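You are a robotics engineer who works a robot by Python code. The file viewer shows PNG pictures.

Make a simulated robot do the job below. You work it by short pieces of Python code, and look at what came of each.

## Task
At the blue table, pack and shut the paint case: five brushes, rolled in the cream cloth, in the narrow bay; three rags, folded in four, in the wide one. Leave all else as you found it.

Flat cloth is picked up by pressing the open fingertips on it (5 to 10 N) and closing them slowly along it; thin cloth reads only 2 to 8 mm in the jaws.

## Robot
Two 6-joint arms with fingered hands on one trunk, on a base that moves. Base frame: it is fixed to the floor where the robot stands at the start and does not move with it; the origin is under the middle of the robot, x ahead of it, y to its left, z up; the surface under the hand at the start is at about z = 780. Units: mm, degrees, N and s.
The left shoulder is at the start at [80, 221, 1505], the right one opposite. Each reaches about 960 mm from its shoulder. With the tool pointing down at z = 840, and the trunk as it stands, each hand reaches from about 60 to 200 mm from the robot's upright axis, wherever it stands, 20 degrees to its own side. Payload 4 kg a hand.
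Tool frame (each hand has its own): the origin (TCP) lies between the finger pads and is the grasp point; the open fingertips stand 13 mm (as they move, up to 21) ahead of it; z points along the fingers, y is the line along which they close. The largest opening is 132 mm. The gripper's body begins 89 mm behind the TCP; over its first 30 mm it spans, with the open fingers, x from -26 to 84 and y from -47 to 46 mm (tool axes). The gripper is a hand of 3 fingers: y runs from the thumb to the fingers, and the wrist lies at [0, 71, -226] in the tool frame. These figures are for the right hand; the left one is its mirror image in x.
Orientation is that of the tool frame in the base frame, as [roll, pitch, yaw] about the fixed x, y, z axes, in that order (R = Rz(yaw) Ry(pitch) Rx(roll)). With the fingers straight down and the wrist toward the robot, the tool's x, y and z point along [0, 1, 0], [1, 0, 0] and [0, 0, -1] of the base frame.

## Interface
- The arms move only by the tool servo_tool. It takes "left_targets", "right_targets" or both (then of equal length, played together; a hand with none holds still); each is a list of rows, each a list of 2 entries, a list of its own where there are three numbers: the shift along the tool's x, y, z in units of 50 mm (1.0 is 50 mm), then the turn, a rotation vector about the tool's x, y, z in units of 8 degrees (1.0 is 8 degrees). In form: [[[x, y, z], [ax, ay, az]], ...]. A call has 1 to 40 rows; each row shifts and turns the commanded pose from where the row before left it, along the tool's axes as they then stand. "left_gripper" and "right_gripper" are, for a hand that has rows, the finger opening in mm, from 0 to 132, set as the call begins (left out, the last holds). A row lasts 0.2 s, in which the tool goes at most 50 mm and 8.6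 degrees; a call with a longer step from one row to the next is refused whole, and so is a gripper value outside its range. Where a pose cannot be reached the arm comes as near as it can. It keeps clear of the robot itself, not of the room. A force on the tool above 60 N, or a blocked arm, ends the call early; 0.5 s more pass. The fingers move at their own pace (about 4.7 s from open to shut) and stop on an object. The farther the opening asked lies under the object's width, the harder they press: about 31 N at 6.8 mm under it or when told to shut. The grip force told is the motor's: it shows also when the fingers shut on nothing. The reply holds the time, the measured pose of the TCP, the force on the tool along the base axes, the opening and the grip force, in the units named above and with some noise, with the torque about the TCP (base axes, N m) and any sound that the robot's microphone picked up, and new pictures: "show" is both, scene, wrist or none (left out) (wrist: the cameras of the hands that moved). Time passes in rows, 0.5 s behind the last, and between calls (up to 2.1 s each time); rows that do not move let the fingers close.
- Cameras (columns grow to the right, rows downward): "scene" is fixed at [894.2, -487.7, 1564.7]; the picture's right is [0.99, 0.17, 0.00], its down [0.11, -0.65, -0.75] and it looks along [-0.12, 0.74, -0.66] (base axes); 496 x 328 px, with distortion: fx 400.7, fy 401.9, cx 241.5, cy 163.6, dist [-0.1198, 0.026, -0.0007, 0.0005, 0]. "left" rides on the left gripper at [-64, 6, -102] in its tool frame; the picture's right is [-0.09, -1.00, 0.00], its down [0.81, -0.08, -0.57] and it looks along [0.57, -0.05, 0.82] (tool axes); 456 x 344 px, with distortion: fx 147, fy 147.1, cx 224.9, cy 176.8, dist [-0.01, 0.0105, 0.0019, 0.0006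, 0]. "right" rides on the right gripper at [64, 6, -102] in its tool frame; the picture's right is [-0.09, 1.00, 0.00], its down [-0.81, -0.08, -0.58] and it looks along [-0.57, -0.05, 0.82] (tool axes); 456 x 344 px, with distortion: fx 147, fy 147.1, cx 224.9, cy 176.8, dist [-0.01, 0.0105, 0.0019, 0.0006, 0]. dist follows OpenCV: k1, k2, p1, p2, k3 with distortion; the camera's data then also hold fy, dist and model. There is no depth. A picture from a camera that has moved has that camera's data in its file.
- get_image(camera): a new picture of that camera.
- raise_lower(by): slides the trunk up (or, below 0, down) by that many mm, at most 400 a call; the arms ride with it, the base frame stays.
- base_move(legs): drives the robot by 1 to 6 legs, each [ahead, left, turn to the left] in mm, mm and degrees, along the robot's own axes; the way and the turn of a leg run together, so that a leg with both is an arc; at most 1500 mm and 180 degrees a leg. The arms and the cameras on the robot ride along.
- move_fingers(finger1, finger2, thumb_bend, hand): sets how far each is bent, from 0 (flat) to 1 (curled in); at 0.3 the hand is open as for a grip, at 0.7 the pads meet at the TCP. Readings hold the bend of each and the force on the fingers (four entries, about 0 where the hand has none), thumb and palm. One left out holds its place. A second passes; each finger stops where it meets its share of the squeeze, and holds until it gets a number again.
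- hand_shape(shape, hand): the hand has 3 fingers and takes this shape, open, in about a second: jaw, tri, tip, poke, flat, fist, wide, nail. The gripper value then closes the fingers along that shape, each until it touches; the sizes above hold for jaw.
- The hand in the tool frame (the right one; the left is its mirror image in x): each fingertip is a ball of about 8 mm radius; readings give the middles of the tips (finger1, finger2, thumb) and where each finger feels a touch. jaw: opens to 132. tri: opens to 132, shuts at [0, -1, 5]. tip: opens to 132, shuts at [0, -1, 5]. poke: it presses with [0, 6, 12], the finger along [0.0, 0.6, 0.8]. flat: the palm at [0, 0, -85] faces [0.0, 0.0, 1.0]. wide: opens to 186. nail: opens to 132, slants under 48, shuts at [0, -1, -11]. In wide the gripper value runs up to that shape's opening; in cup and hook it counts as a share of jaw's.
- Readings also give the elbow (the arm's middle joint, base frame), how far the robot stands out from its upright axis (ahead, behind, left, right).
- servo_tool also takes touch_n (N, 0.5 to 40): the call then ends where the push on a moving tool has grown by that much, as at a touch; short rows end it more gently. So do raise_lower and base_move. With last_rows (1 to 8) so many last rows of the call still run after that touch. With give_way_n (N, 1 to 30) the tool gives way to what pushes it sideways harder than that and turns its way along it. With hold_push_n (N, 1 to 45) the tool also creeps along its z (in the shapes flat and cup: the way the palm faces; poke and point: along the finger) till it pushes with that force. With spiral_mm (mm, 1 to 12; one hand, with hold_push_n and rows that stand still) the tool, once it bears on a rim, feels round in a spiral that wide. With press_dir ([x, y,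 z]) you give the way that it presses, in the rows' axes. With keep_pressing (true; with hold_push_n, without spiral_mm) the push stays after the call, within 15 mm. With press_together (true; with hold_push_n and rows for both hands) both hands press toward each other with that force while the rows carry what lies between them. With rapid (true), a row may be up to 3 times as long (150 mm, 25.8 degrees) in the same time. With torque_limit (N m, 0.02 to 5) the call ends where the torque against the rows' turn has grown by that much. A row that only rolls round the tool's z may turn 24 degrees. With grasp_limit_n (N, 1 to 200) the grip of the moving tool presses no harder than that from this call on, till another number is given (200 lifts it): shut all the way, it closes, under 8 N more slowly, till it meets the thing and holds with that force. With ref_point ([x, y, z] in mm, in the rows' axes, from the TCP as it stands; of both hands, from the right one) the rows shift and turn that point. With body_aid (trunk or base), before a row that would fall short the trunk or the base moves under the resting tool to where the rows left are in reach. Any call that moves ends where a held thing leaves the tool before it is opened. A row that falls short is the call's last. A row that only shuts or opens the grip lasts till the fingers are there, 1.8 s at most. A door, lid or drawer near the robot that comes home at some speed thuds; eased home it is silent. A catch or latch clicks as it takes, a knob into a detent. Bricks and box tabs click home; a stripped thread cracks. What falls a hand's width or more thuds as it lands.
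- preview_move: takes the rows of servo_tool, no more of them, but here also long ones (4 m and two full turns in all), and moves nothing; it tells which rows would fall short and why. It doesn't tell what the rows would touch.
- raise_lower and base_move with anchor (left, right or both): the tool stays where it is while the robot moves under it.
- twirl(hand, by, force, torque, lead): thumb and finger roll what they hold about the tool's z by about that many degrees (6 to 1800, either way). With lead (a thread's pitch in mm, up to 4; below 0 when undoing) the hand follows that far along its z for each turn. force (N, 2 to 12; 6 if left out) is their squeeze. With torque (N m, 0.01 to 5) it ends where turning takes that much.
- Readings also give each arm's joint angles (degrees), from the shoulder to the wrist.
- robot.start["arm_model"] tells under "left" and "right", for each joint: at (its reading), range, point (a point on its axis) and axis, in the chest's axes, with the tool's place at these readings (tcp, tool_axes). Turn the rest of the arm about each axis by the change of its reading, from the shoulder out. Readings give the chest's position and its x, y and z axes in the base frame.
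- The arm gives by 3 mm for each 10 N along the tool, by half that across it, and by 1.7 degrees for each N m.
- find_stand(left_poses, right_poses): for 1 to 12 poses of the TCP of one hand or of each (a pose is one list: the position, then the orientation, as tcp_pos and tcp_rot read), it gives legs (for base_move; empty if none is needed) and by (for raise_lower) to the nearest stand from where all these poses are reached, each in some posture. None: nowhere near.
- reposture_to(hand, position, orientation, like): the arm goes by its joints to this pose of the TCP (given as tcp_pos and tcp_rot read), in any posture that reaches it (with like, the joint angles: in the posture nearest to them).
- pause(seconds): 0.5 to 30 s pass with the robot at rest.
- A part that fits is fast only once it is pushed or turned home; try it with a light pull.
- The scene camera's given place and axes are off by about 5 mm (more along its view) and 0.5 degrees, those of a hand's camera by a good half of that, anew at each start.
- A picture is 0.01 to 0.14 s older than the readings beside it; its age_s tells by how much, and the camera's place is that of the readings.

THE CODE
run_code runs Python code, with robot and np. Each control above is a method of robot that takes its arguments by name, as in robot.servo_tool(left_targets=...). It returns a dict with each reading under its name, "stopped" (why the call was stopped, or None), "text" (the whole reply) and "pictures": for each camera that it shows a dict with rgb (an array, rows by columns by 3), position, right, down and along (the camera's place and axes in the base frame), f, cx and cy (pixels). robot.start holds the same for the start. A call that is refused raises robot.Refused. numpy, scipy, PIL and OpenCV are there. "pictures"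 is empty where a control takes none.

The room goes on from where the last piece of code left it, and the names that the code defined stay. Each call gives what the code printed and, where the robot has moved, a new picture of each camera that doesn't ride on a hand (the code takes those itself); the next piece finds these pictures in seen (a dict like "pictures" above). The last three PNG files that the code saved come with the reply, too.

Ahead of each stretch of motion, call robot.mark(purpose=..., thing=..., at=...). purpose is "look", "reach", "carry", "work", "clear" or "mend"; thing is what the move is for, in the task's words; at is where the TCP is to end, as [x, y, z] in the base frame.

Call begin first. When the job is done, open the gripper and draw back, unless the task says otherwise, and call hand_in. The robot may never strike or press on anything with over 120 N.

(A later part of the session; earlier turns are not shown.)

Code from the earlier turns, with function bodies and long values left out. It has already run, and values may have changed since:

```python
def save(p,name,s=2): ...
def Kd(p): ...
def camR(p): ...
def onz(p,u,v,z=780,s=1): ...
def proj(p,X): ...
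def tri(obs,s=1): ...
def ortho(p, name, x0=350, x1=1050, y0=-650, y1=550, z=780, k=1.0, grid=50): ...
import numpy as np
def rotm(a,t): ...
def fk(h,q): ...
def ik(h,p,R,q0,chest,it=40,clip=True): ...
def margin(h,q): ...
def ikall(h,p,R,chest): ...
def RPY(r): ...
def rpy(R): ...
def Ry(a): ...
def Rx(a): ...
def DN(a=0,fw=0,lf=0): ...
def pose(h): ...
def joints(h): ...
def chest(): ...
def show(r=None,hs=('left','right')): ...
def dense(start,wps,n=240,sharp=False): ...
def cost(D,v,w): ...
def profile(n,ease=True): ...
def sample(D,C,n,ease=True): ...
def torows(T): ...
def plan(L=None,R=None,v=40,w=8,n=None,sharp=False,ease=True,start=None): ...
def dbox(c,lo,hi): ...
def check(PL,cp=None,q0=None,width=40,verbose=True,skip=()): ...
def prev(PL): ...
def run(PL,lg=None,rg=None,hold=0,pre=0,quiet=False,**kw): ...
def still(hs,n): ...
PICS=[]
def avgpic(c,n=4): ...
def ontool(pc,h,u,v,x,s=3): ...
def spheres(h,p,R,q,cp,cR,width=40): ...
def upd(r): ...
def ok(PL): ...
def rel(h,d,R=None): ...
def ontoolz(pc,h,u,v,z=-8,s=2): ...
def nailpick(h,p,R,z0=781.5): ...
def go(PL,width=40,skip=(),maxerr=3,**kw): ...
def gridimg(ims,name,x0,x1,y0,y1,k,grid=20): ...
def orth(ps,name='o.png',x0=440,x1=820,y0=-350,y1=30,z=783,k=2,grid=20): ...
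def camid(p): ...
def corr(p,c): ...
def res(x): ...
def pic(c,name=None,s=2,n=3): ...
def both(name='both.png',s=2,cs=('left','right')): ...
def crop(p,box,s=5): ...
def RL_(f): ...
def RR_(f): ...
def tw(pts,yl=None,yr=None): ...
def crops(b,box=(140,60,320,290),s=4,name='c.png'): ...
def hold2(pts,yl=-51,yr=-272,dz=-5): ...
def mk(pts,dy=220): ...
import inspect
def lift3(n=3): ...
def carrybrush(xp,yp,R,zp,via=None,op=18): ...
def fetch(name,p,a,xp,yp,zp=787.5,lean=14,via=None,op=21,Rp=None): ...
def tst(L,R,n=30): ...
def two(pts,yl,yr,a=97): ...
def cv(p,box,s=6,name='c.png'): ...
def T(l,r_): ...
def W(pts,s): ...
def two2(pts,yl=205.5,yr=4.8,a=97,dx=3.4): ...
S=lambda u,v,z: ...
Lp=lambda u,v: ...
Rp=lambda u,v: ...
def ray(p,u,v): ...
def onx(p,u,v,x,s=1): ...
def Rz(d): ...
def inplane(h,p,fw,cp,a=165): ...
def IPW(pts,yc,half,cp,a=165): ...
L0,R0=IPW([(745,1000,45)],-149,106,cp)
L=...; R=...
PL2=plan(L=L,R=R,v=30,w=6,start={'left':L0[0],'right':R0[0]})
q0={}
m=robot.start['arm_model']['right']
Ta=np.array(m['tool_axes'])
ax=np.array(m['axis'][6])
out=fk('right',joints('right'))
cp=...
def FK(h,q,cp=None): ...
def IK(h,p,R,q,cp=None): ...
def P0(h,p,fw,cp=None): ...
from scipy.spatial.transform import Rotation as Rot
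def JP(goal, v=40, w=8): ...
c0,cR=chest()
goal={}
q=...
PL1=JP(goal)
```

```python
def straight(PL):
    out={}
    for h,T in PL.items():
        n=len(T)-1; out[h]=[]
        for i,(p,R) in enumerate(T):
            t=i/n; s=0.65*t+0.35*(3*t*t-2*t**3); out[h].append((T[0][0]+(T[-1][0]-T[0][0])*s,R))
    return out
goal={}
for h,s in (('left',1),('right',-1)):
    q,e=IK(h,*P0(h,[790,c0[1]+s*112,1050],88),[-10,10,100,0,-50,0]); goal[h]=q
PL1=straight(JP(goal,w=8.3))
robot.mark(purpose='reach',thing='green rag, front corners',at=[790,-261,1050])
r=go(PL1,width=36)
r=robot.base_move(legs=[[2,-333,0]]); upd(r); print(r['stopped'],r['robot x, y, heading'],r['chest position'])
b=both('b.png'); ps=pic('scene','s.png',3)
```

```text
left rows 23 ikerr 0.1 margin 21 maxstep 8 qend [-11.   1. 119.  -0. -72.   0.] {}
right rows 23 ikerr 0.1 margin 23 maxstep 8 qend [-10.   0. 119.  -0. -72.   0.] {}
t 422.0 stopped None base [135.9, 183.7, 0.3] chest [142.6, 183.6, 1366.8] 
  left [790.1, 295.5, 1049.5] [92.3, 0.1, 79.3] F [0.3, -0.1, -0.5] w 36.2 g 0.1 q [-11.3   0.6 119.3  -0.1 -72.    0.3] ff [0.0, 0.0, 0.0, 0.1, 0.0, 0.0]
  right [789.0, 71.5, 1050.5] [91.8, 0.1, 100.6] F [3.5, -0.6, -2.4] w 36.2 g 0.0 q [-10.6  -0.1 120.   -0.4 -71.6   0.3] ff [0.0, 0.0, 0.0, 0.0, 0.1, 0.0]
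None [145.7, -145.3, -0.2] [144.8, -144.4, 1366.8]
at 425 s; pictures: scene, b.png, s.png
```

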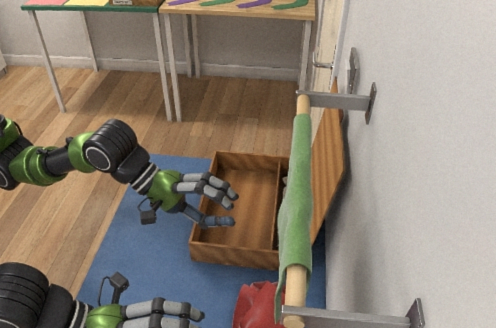

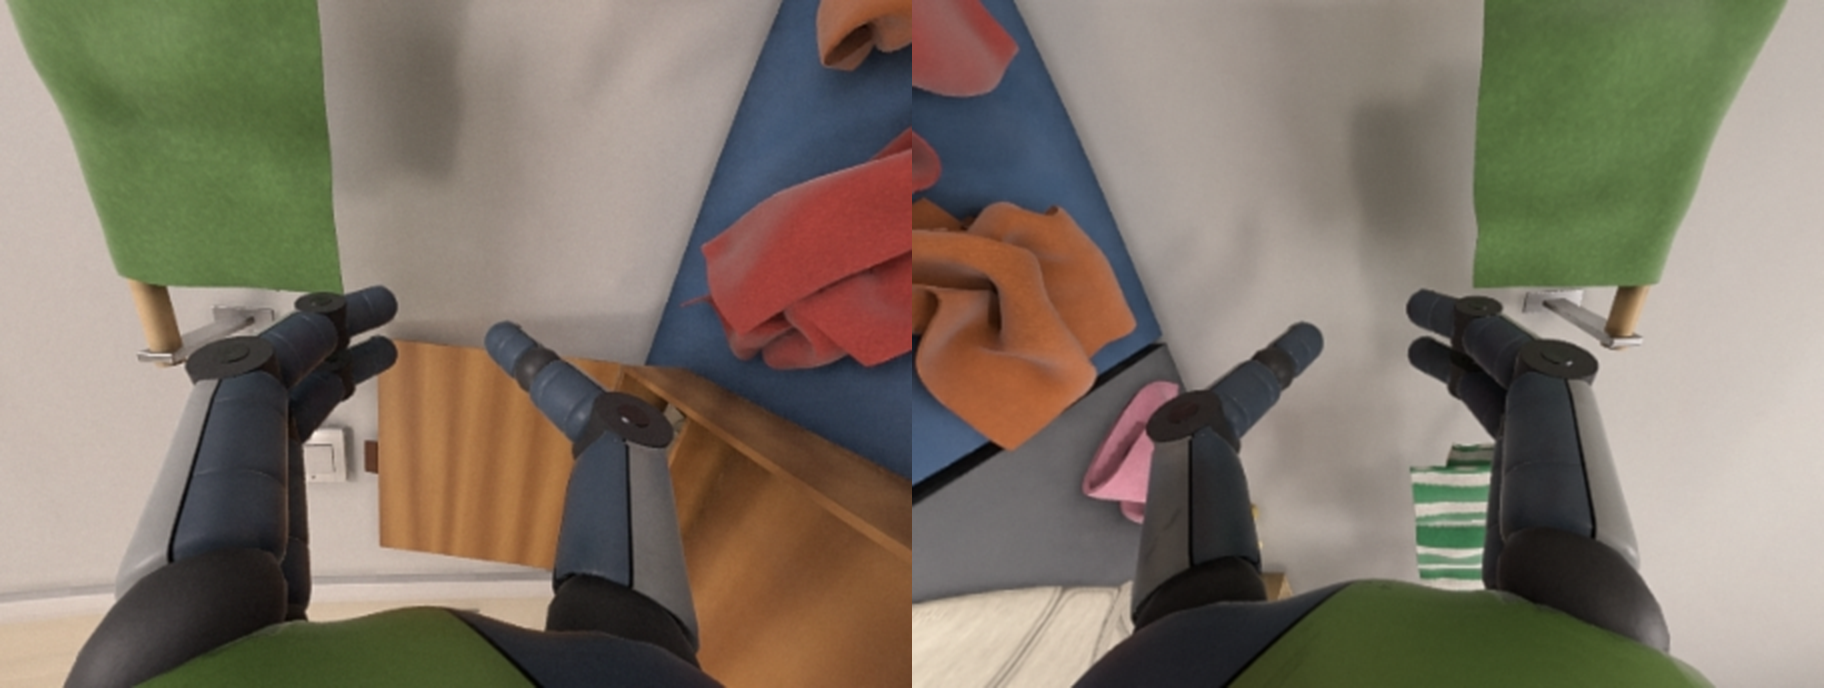

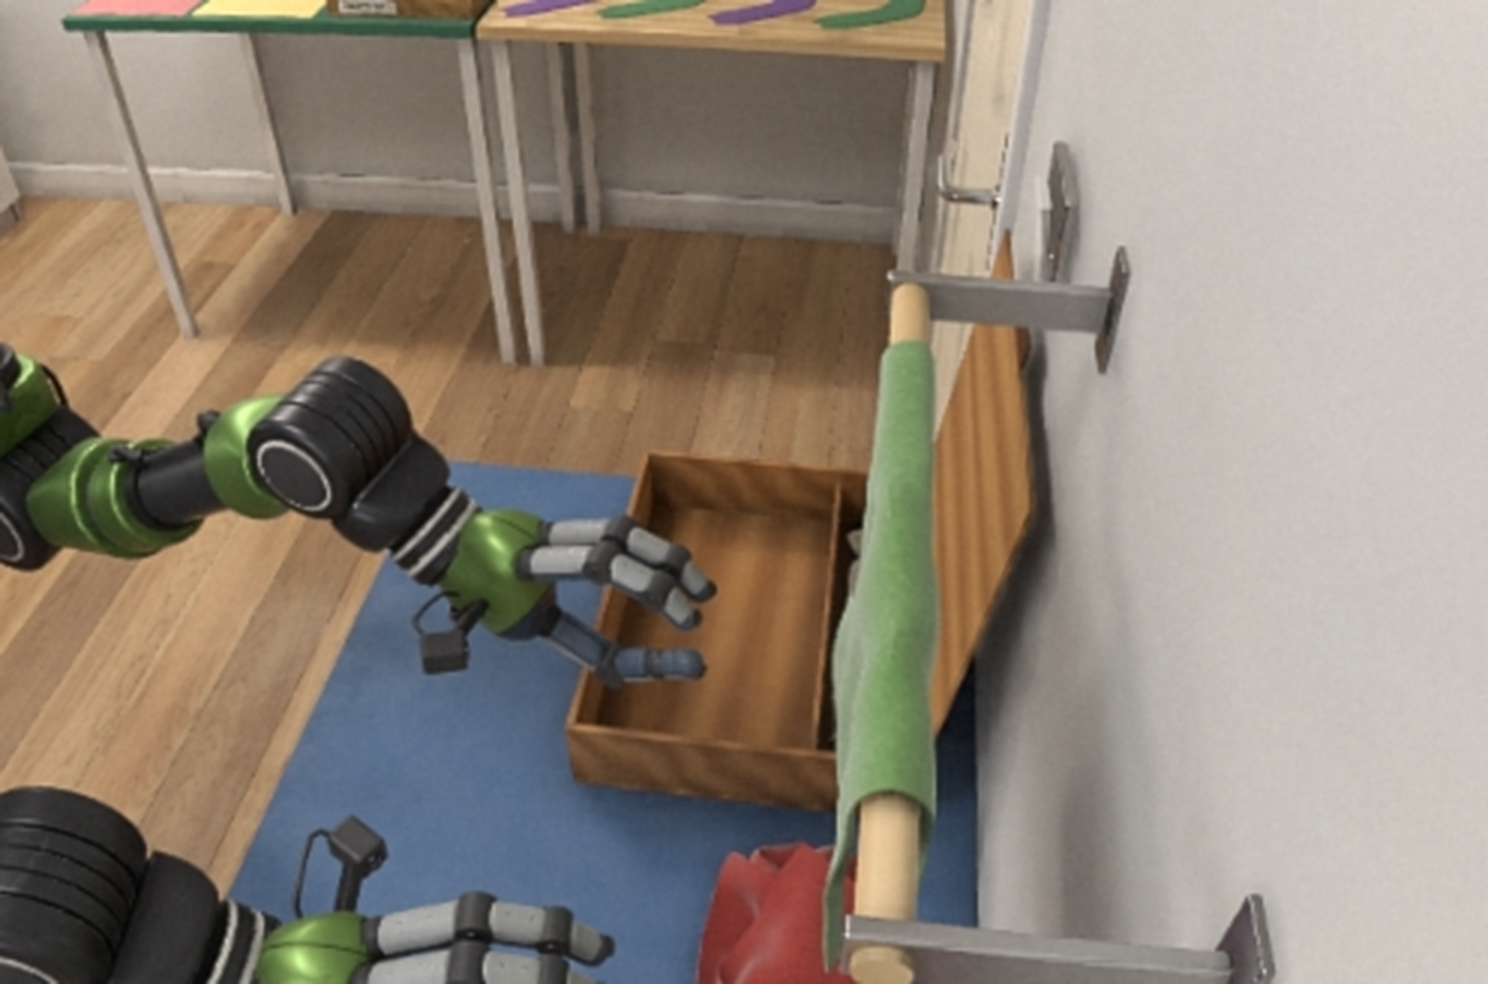

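```python
cl=tri([(b[0],342/2,292/2),(PICS[95],355,177)],1); cr=tri([(b[1],561/2,143),(PICS[96],104,203),(ps,830/3,968/3)],1); print(cl,cr)
print('L via x', np.round(onx(b[0],342,292,897,2)), 'R via x',np.round(onx(b[1],561,286,898,2)))
print('L w scene',tri([(b[0],171,146),(ps,836/3,668/3)],1))
print(pose('left')[0],pose('right')[0])
c0,cR=chest()
for fw in (120,130,140):
    q,e=IK('right',*P0('right',[897,-253,1140],fw),joints('right')); print(fw,np.round(q),e)
```

```text
(array([ 900.8,  -32.7, 1116.3]), [1.4, 1.4]) (array([ 897.4, -268. , 1126.3]), [0.3, 1.5, 1.6])
L via x [ 897.  -35. 1117.] R via x [ 898. -268. 1126.]
L w scene (array([ 875.8,  -59.6, 1092.4]), [25.6, 25.6])
[ 793.4  -39.2 1050.3] [ 790.2 -263.7 1050.1]
120 [-10.  13.  96.  -0. -29.   0.] 0.05897635513656465
130 [-10.  14.  88.  -0. -12.   0.] 0.011053781519435132
140 [-10.  17.  78.   1.   5.  -1.] 0.010165672142306608
at 425 s; pictures: none, as the robot has not moved
```

```python
robot.mark(purpose='reach',thing='green rag, front corners',at=[897,-256,1138])
L=[P0('left',p,fw) for p,fw in [([850,-43,1072],110),([892,-45,1098],126),([899,-45,1128.5],127)]]
R=[P0('right',p,fw) for p,fw in [([848,-258,1078],110),([890,-256,1108],126),([897,-256,1138.5],127)]]
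r=go(plan(L=L,R=R,v=18,w=6),width=36)
b=both('b.png'); ps=pic('scene'); cv(ps,(230,170,330,328),6)
```

```text
left rows 11 ikerr 0.2 margin 30 maxstep 8 qend [-10.  13.  89.  -0. -16.   0.] {('finger', 'hang'): (-11, 11)}
right rows 11 ikerr 0.2 margin 29 maxstep 8 qend [ -9.  13.  91.  -0. -17.   0.] {('finger', 'hang'): (-21, 11)}
t 427.3 stopped None base [145.7, -145.3, -0.2] chest [146.1, -143.1, 1366.8] 
  left [899.7, -43.6, 1128.1] [53.0, -0.1, 80.1] F [0.6, -1.7, -2.2] w 36.2 g 0.1 q [-10.1  12.8  90.4  -1.6 -16.    1.5] ff [0.0, 0.0, 0.0, 0.1, 0.0, 0.0]
  right [897.4, -254.7, 1138.7] [53.0, 0.2, 99.3] F [4.3, 0.3, -2.8] w 36.2 g 0.0 q [ -9.5  12.6  92.3   0.3 -17.8  -0.4] ff [0.1, 0.0, 0.0, 0.1, 0.0, 0.1]
at 427 s; pictures: scene, b.png, c.png
```

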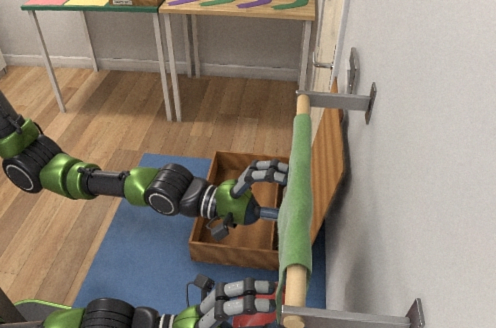

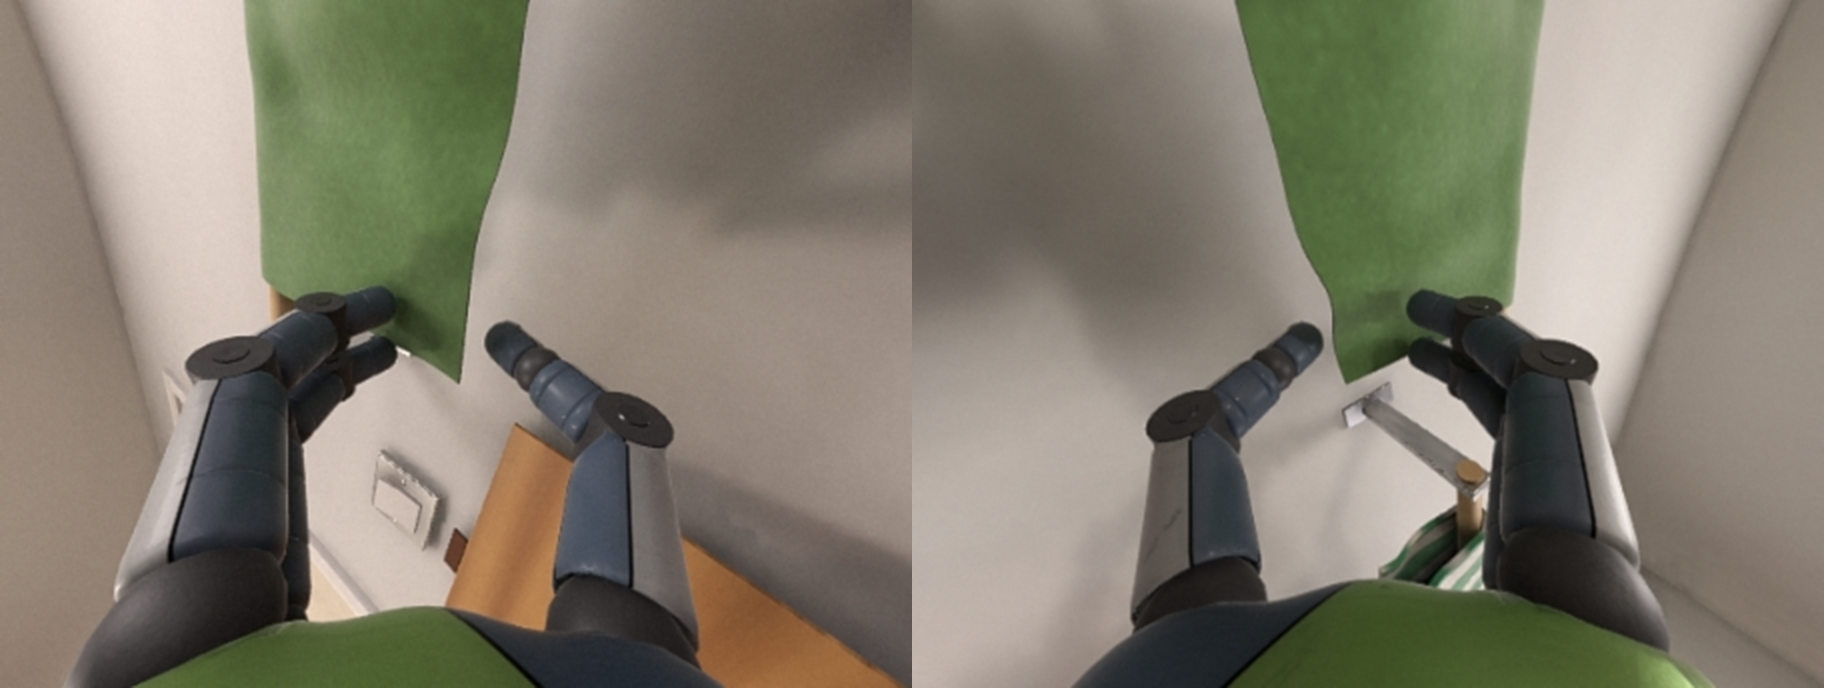

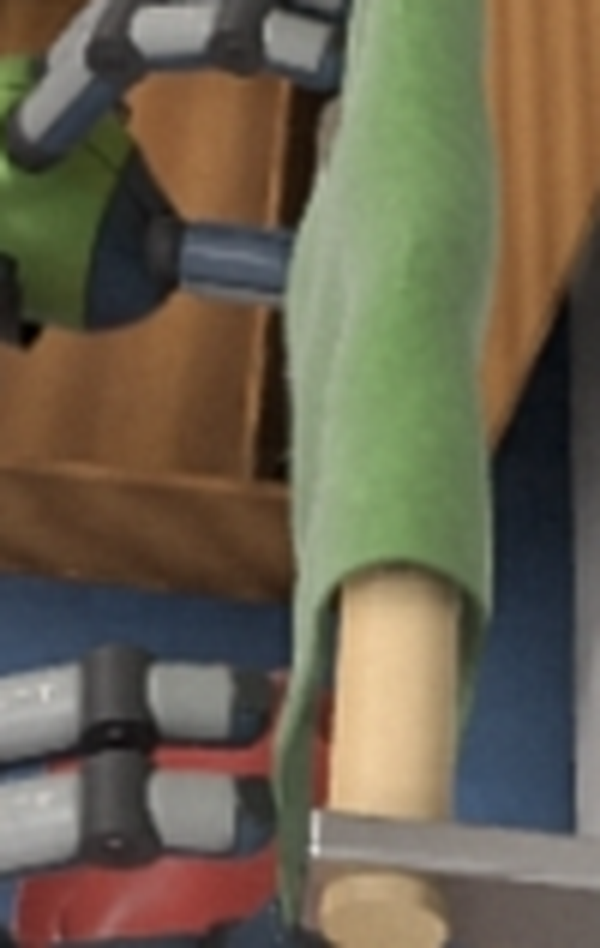

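```python
robot.mark(purpose='work',thing='green rag, pinch corners',at=[897,-255,1138])
r=run(still(['left','right'],6),lg=0,rg=0,grasp_limit_n=20)
b=both('b.png')
```

```text
t 430.5 stopped None base [145.8, -145.3, -0.2] chest [146.0, -143.1, 1366.8] 
  left [899.3, -43.8, 1128.2] [53.0, 0.0, 80.1] F [0.6, -1.4, -2.0] w 0.0 g 20.7 q [-10.1  12.7  90.4  -1.6 -16.    1.5] ff [0.0, 0.0, 0.0, 0.0, 0.0, 0.1]
  right [897.4, -255.0, 1138.9] [53.0, 0.2, 99.3] F [4.4, 0.4, -2.8] w 0.0 g 19.9 q [ -9.4  12.6  92.3   0.3 -17.9  -0.5] ff [0.0, 0.1, 0.0, 0.1, 0.0, 0.1]
at 431 s; pictures: scene, b.png
```

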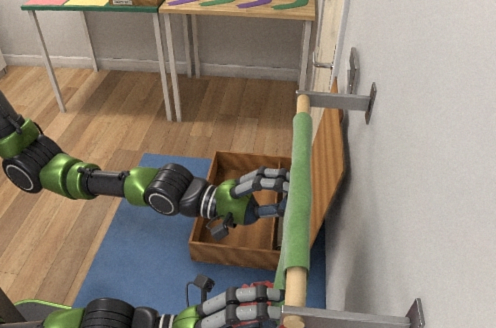

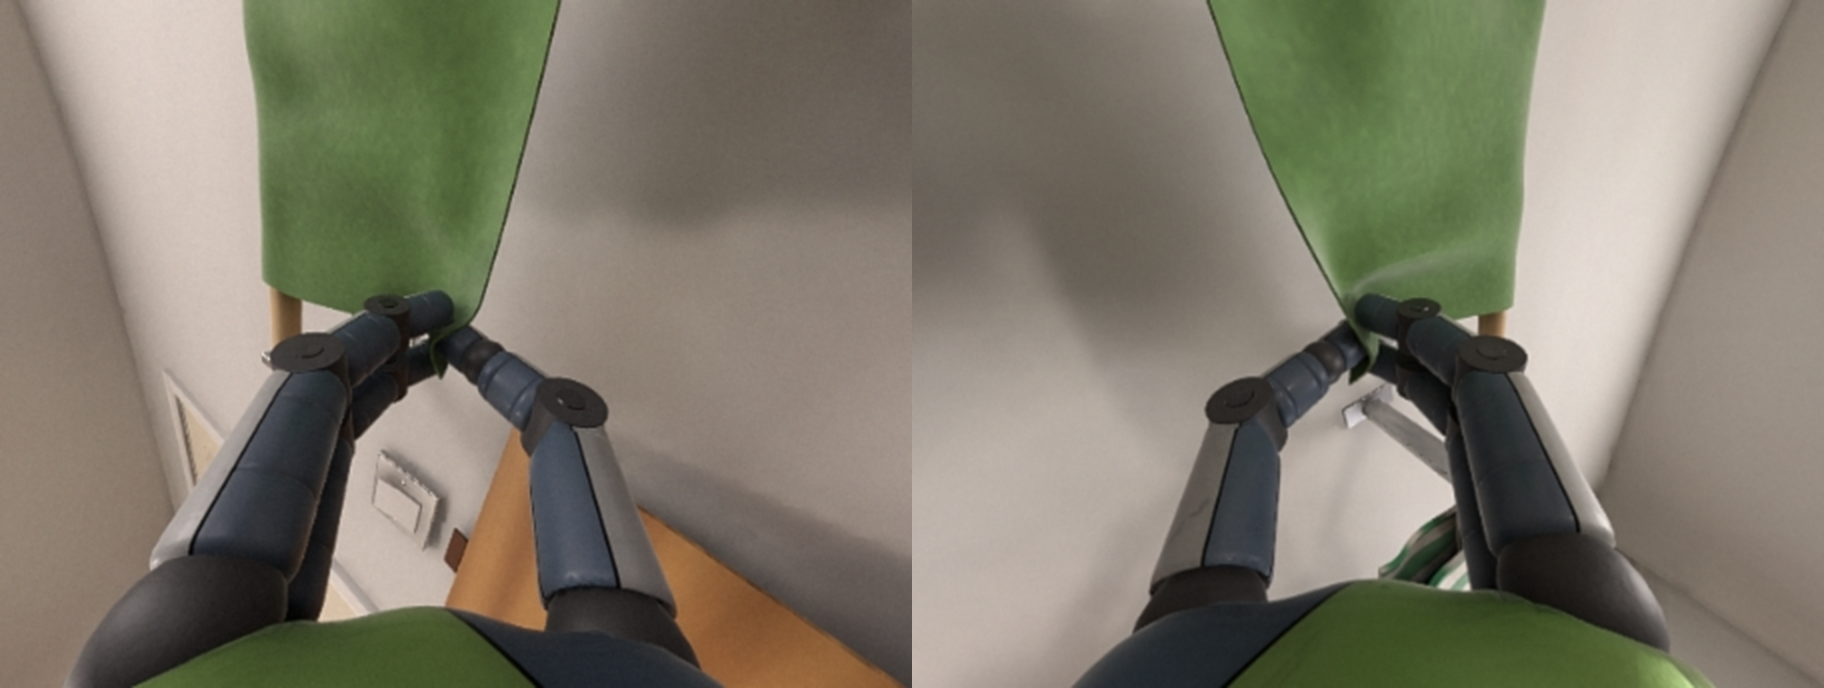

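```python
def G2(pts,yc=-149.5,half=105,cp=None):
    return [P0('left',[x,yc+half,z],fw,cp) for x,z,fw in pts],[P0('right',[x,yc-half,z],fw,cp) for x,z,fw in pts]
c0,cR=chest()
pts=[(780,1160,110),(670,1150,95),(620,1070,75),(610,1040,70),(700,960,60),(760,900,52),(700,865,48),(640,805,42)]
for dx,dz in ((0,0),(0,100),(0,200),(-100,0),(-100,100)):
    cp=c0+np.array([dx,0,dz]); q=joints('right'); out=[]
    for x,z,fw in pts:
        q,e=IK('right',*P0('right',[x,-254.5,z],fw,cp),q,cp); out.append((int(q[2]),int(q[4]),round(float(e))))
    print(dx,dz,out)
```

```text
0 0 [(124, -53, 0), (145, -78, 0), (147, -97, 5), (145, -99, 0), (123, -100, 0), (104, -100, 0), (109, -101, 0), (108, -99, 0)]
0 100 [(112, -36, 0), (133, -57, 0), (134, -76, 0), (132, -78, 0), (110, -83, 0), (90, -83, 0), (93, -84, 0), (90, -82, 0)]
0 200 [(96, -19, 0), (118, -40, 0), (119, -58, 0), (116, -61, 0), (93, -66, 0), (70, -66, 0), (72, -66, 0), (66, -64, 0)]
-100 0 [(107, -50, 0), (130, -78, 0), (133, -97, 0), (131, -100, 0), (106, -98, 0), (84, -94, 0), (90, -97, 0), (91, -97, 0)]
-100 100 [(95, -34, 0), (120, -60, 0), (122, -79, 0), (120, -82, 0), (94, -81, 0), (68, -77, 0), (74, -80, 0), (72, -80, 0)]
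at 431 s; pictures: none, as the robot has not moved
```

```python
robot.mark(purpose='carry',thing='green rag, off the rail',at=[615,-254,1070])
L,R=G2([(805,1120,113)])
r=go(plan(L=L,R=R,v=22,w=6),width=0,quiet=True)
r=robot.raise_lower(by=100); upd(r)
L,R=G2([(700,1195,100),(640,1140,85),(615,1068,72)])
r=go(plan(L=L,R=R,v=22,w=6),width=0,hold=2)
b=both('b.png'); ps=pic('scene','s.png',3)
```

```text
left rows 6 ikerr 0.3 margin 32 maxstep 6 qend [-12.  -1. 115.  -0. -41.   0.] {('finger', 'hang'): (-23, 0)}
right rows 6 ikerr 0.2 margin 32 maxstep 5 qend [-11.  -1. 115.  -0. -41.   0.] {('finger', 'hang'): (-21, 0)}
left rows 14 ikerr 0.1 margin 8 maxstep 5 qend [-17. -23. 136.   0. -81.   0.] {}
right rows 14 ikerr 0.1 margin 8 maxstep 5 qend [-16. -23. 136.  -0. -81.   0.] {}
t 437.4 stopped None base [145.8, -145.3, -0.2] chest [143.3, -143.1, 1466.8] 
  left [614.6, -45.0, 1068.7] [108.2, 0.2, 73.1] F [0.3, -0.1, -0.4] w 0.0 g 19.6 q [-17.4 -23.1 136.3  -0.3 -81.3   0.8] ff [0.0, 0.1, 0.0, 0.0, 0.1, 0.0]
  right [613.9, -255.2, 1069.8] [108.6, -0.4, 105.6] F [2.9, -0.1, -1.0] w 0.0 g 19.8 q [-15.5 -23.3 136.8   0.6 -82.   -0.2] ff [0.0, 0.0, 0.1, 0.0, 0.0, 0.0]
at 438 s; pictures: scene, b.png, s.png
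```

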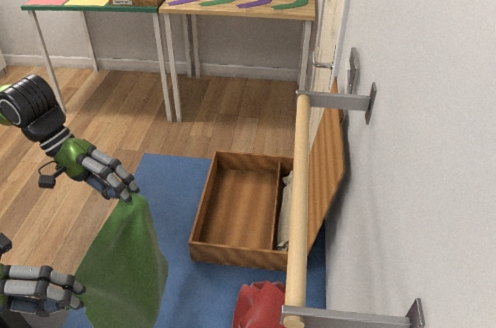

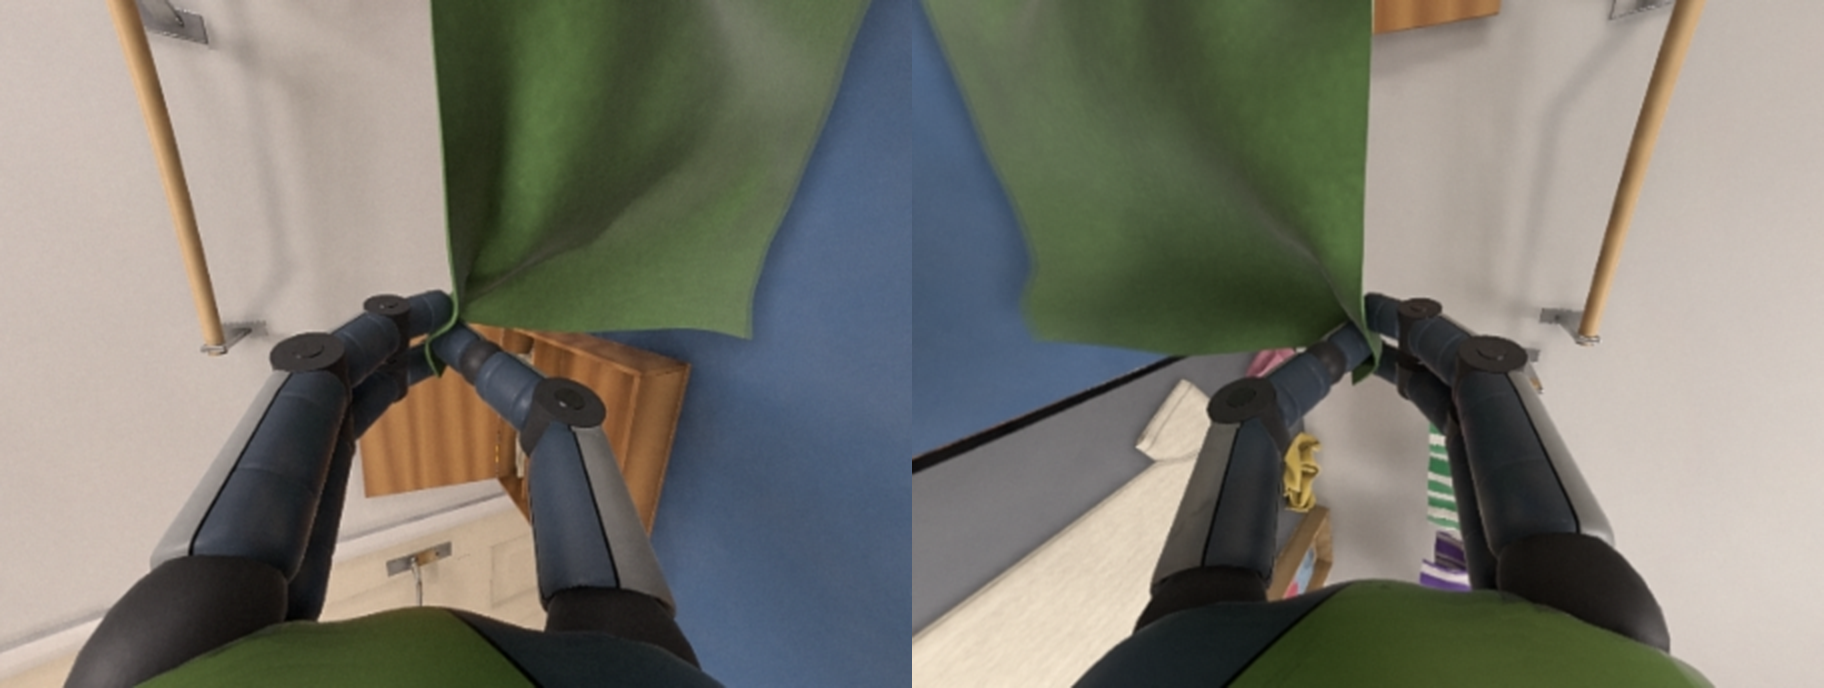

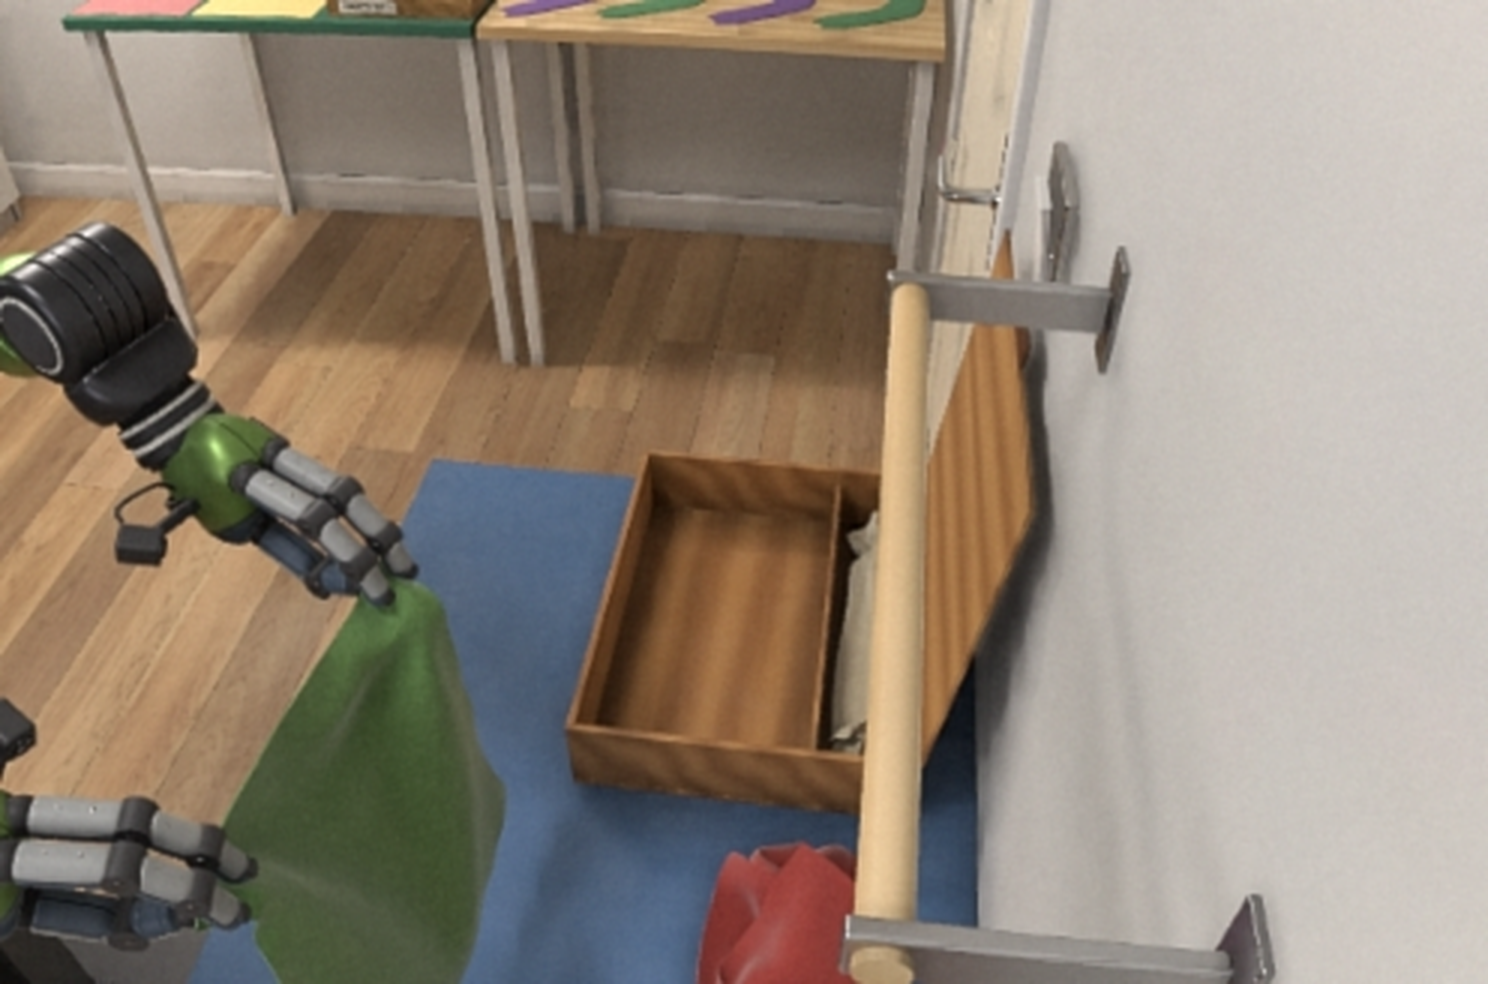

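```python
robot.mark(purpose='work',thing='green rag, first fold',at=[690,-254,838])
L,R=G2([(618,1025,68),(650,985,64),(705,940,58),(755,900,52),(778,882,50)])
PL1=plan(L=L,R=R,v=18,w=5)
L,R=G2([(755,882,49),(715,860,47),(685,838,45)])
PL2=plan(L=L,R=R,v=14,w=5,start={h:PL1[h][-1] for h in PL1})
r=go({h:PL1[h]+PL2[h][1:] for h in PL1},width=0)
b=both('b.png'); ps=pic('scene','s.png',3)
```

```text
left rows 27 ikerr 0.3 margin 12 maxstep 5 qend [-14.  -1.  90.   0. -84.   0.] {}
right rows 27 ikerr 0.3 margin 12 maxstep 5 qend [-14.  -1.  90.   0. -84.   0.] {}
t 444.6 stopped None base [145.8, -145.3, -0.2] chest [144.9, -143.1, 1466.8] 
  left [686.6, -44.8, 838.6] [134.7, 0.0, 75.6] F [0.9, -0.1, 0.5] w 0.0 g 20.0 q [-14.7  -1.9  91.2   0.  -83.8   0.5] ff [0.1, 0.1, 0.0, 0.1, 0.1, 0.0]
  right [686.6, -255.0, 838.8] [134.7, 0.1, 103.1] F [1.1, -0.4, -1.7] w 0.0 g 19.8 q [-13.6  -2.1  91.4  -0.1 -83.8   0.3] ff [0.0, 0.0, 0.0, 0.0, 0.1, 0.1]
at 445 s; pictures: scene, b.png, s.png
```

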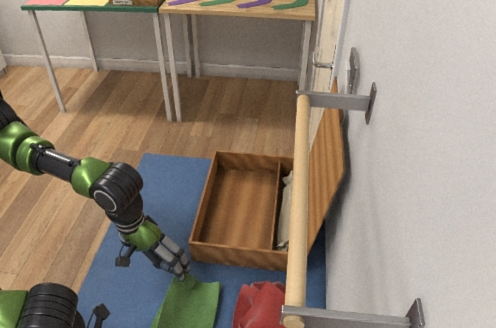

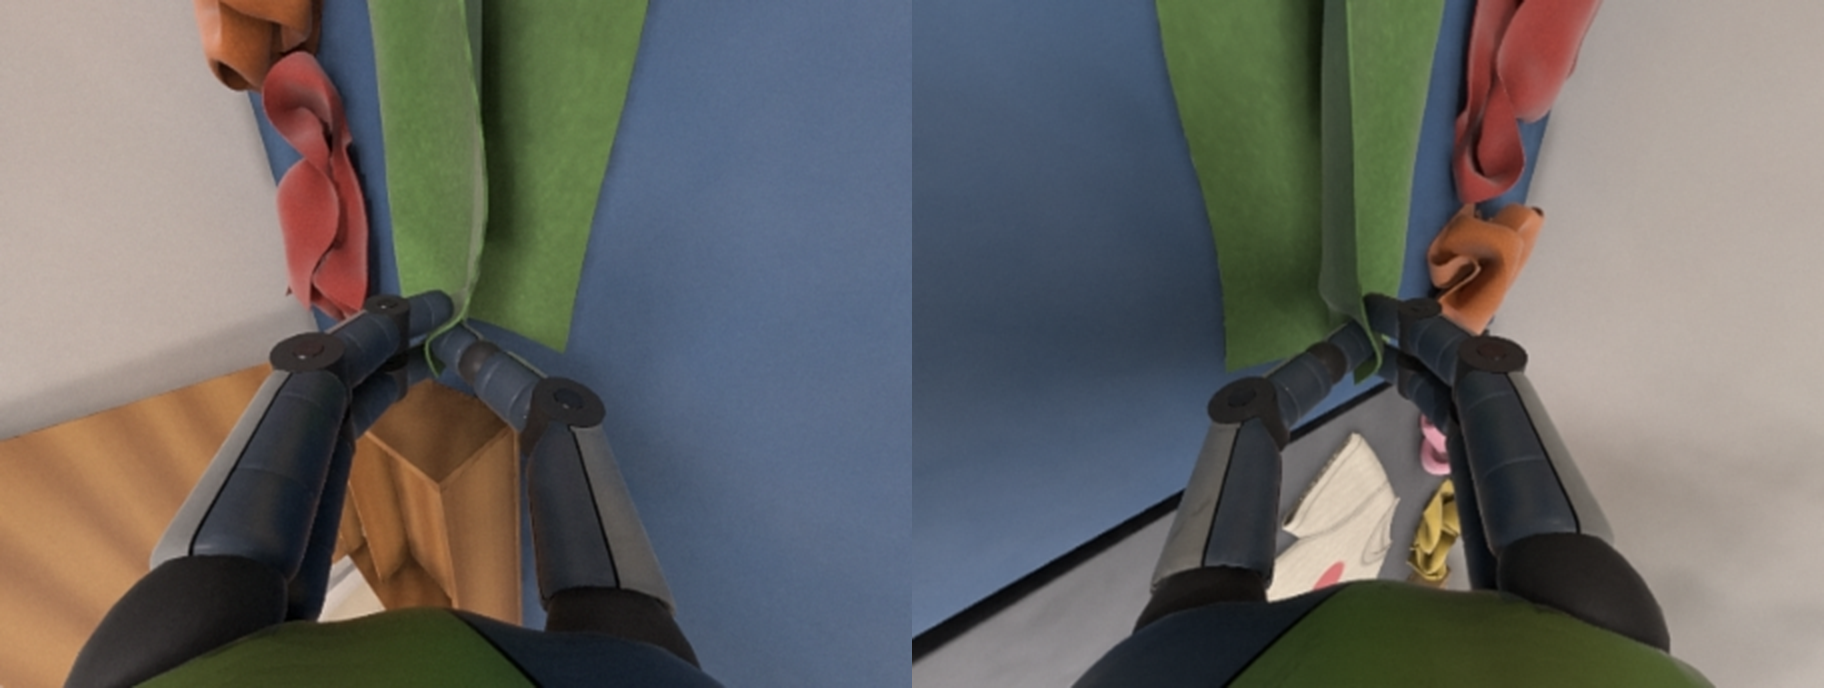

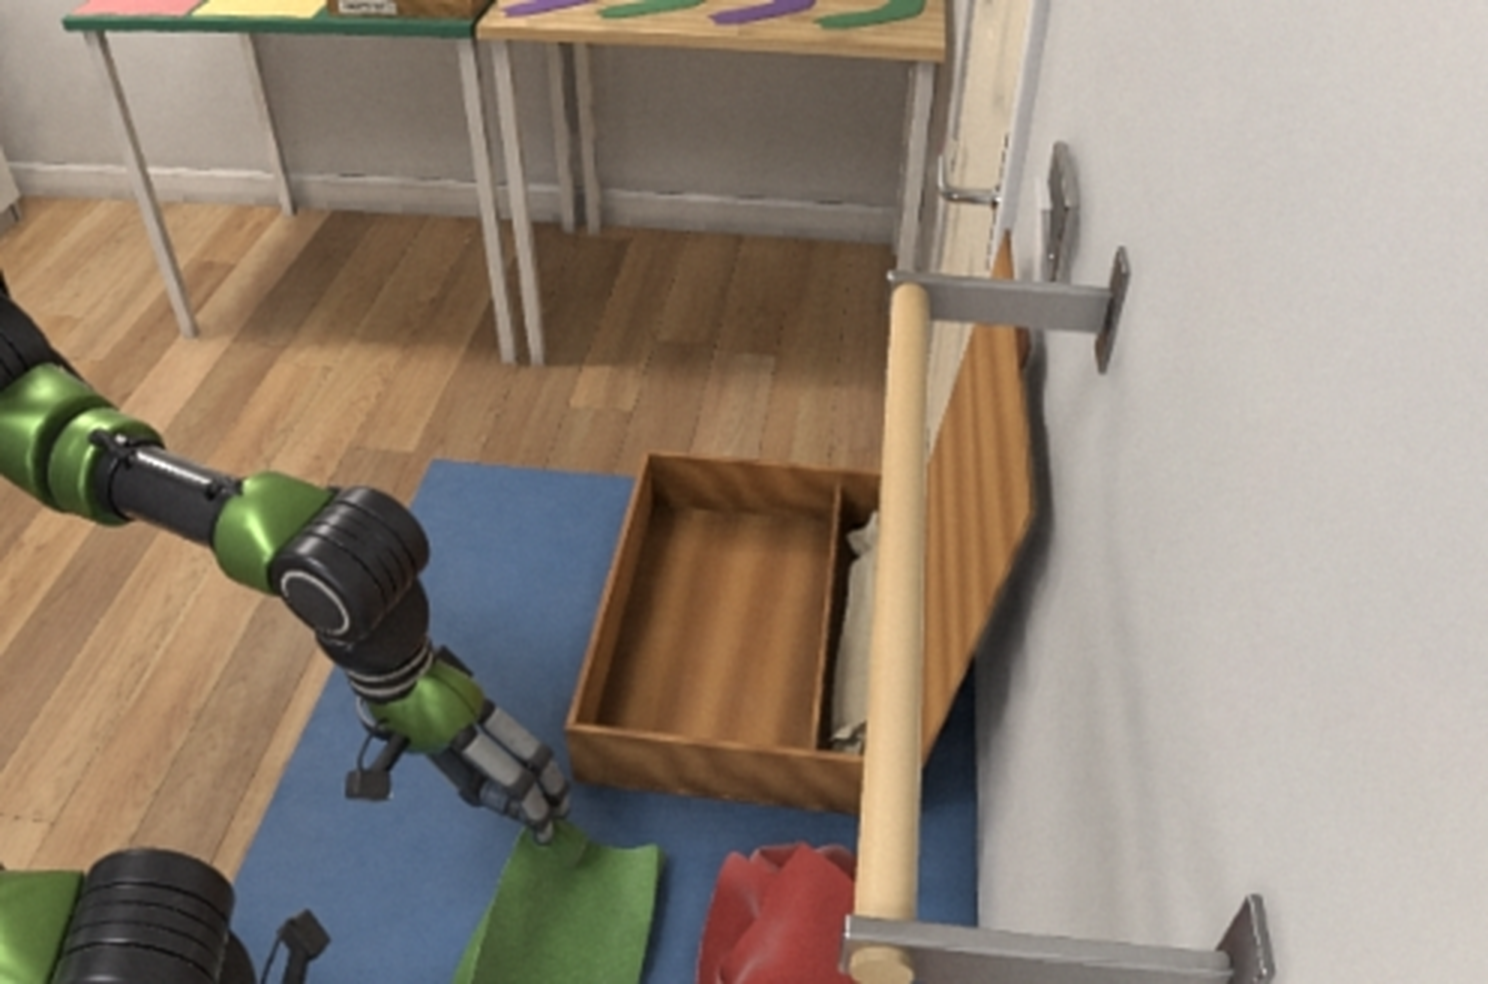

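```python
BL=onz(b[0],566,353,781.5,2); BR=onz(b[1],1226-912,372,781.5,2); print('lower corners',np.round(BL,1),np.round(BR,1))
print('edge',np.round(onz(b[0],645,10,781.5,2)),np.round(onz(b[1],1160-912,20,781.5,2)))
print('fold',np.round(onz(ps,660/3,848/3,786)),np.round(onz(ps,642/3,975/3,786)))
for h,p,uv in (('left',b[0],(440,377)),('right',b[1],(1353-912,383))):
    P,R=pose(h)
    for x in ((12,14) if h=='left' else (-12,-14)):
        t=ontool(p,h,uv[0],uv[1],x,2); print(h,np.round(t,1),np.round(P+R@t,1))
```

```text
lower corners [661.  -26.4 781.5] [ 649.4 -281.1  781.5]
edge [ 647. -141.  782.] [ 646. -157.  782.]
fold [767. -25. 786.] [ 775. -125.  786.]
left [12.   0.1 -5.1] [686.1 -32.3 842.3]
left [14.  -0.  -2.7] [688.2 -30.8 840.5]
right [-12.   -5.6 -10.3] [ 678.4 -269.2  842. ]
right [-14.   -5.9  -7.9] [ 680.2 -270.8  840.2]
at 445 s; pictures: none, as the robot has not moved
```

```python
robot.mark(purpose='work',thing='green rag, first fold',at=[657,-256,806])
L=[P0('left',[668,-46,818],43),P0('left',[661,-46,806],42)]; R=[P0('right',[665,-257,818],43),P0('right',[657,-257,806],42)]
r=go(plan(L=L,R=R,v=9,w=4),width=0,quiet=True)
robot.mark(purpose='clear',thing='green rag',at=[610,-262,860])
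L=[P0('left',[657,-45,809],42),P0('left',[635,-40,815],44),P0('left',[610,-30,862],45)]; R=[P0('right',[653,-258,809],42),P0('right',[631,-263,815],44),P0('right',[610,-262,862],45)]
r=go(plan(L=L,R=R,v=12,w=4),width=18,lg=18,rg=18,pre=2)
b=both('b.png'); ps=pic('scene'); orth([b[0],b[1],ps],name='o.png',x0=600,x1=820,y0=-310,y1=10,z=784,k=2)
```

```text
left rows 6 ikerr 0.1 margin 31 maxstep 1 qend [-15.  -2.  87.   0. -83.   0.] {}
right rows 6 ikerr 0.1 margin 31 maxstep 1 qend [-14.  -3.  88.   0. -83.   0.] {}
left rows 9 ikerr 0.2 margin 27 maxstep 3 qend [-15. -13. 106.   0. -88.   0.] {}
right rows 9 ikerr 0.2 margin 27 maxstep 3 qend [-15. -13. 106.   0. -88.   0.] {}
t 449.5 stopped None base [145.8, -145.3, -0.2] chest [143.9, -143.1, 1466.8] 
  left [610.2, -29.9, 861.1] [135.3, 0.1, 74.3] F [0.2, 0.2, -0.1] w 19.4 g 0.0 q [-15.2 -13.6 106.3   0.  -88.   -0.2] ff [0.1, 0.0, 0.1, 0.0, 0.0, 0.0]
  right [610.3, -261.5, 861.6] [135.4, 0.4, 104.3] F [2.4, 0.0, -1.3] w 17.1 g 0.1 q [-15.5 -13.4 106.3  -0.4 -88.2   0.8] ff [0.0, 0.1, 0.2, 0.1, 0.1, 0.0]
at 449 s; pictures: scene, b.png, o.png
```

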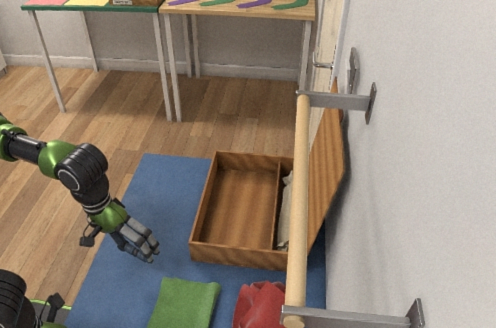

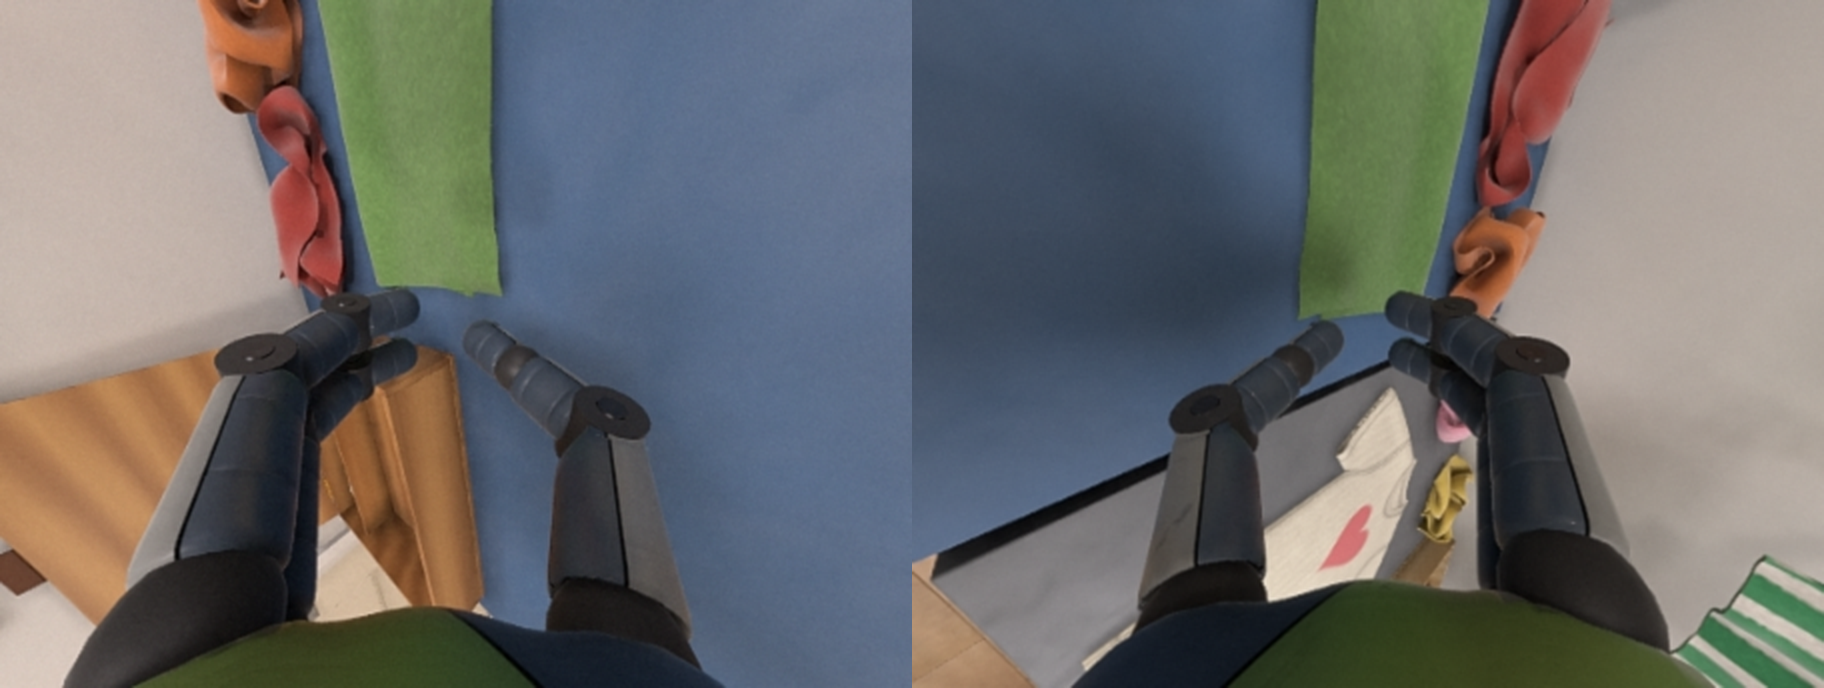

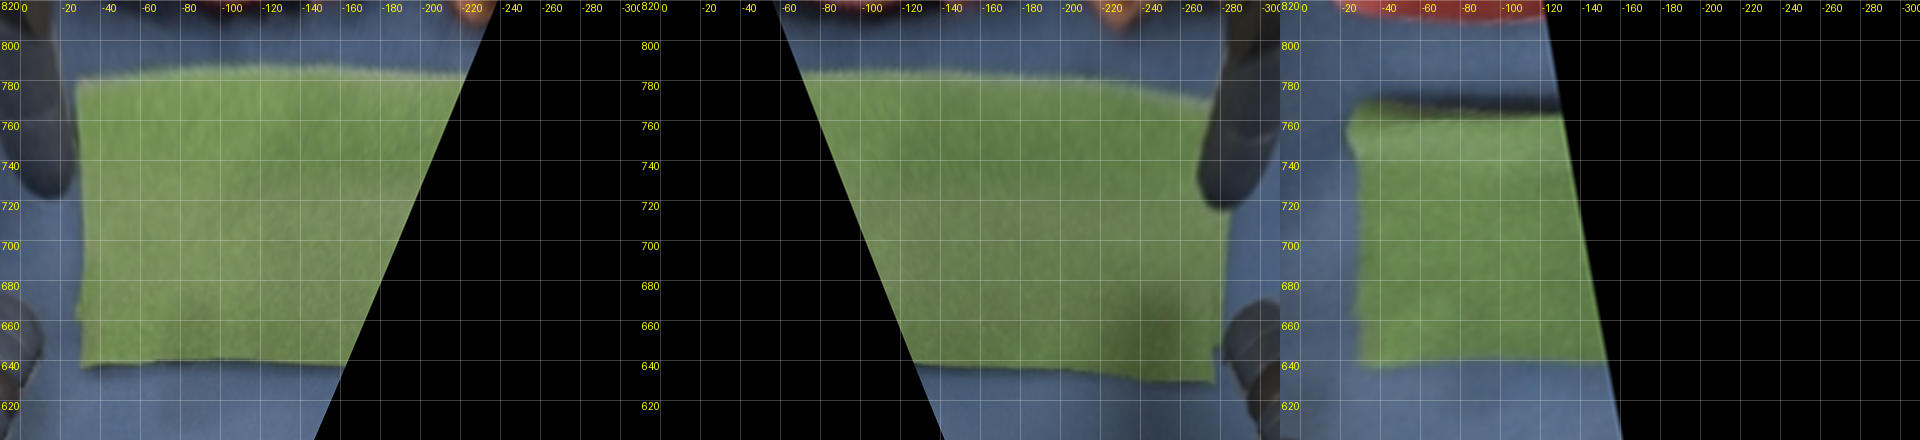

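```python
RL=DN(-92,0,0)
robot.mark(purpose='reach',thing='green rag, middle',at=[703,-153.5,797])
PL=plan(L=[([660,-90,868],DN(-50,22,0)),([698,-148,845],DN(-90,2,0)),([703,-153.5,812],RL)],R=[([600,-300,890],P0('right',[600,-300,890],45)[1])],v=25,w=8)
r=go(PL,width=34,lg=34)
b=both('b.png'); orth([b[0],b[1]],name='o.png',x0=600,x1=820,y0=-310,y1=10,z=783,k=2)
```

```text
left rows 15 ikerr 0.3 margin 2 maxstep 10 qend [-32.  38.  30. -34. -91. -54.] {}
right rows 15 ikerr 0.0 margin 23 maxstep 1 qend [-10. -16. 113.  -0. -92.   0.] {}
t 452.9 stopped None base [145.8, -145.3, -0.2] chest [145.3, -144.3, 1466.8] 
  left [704.6, -153.3, 811.8] [-179.6, -0.3, -1.6] F [0.1, 0.3, 1.0] w 34.8 g 0.1 q [-32.1  36.7  33.7 -34.  -93.  -53.9] ff [0.0, 0.0, 0.1, 0.1, 0.0, 0.0]
  right [600.2, -301.0, 890.0] [134.9, -0.2, 99.8] F [1.9, 0.7, -1.7] w 17.1 g 0.0 q [ -9.8 -16.8 113.7   0.1 -91.7  -0.3] ff [0.0, 0.0, 0.0, 0.0, 0.0, 0.1]
at 453 s; pictures: scene, b.png, o.png
```

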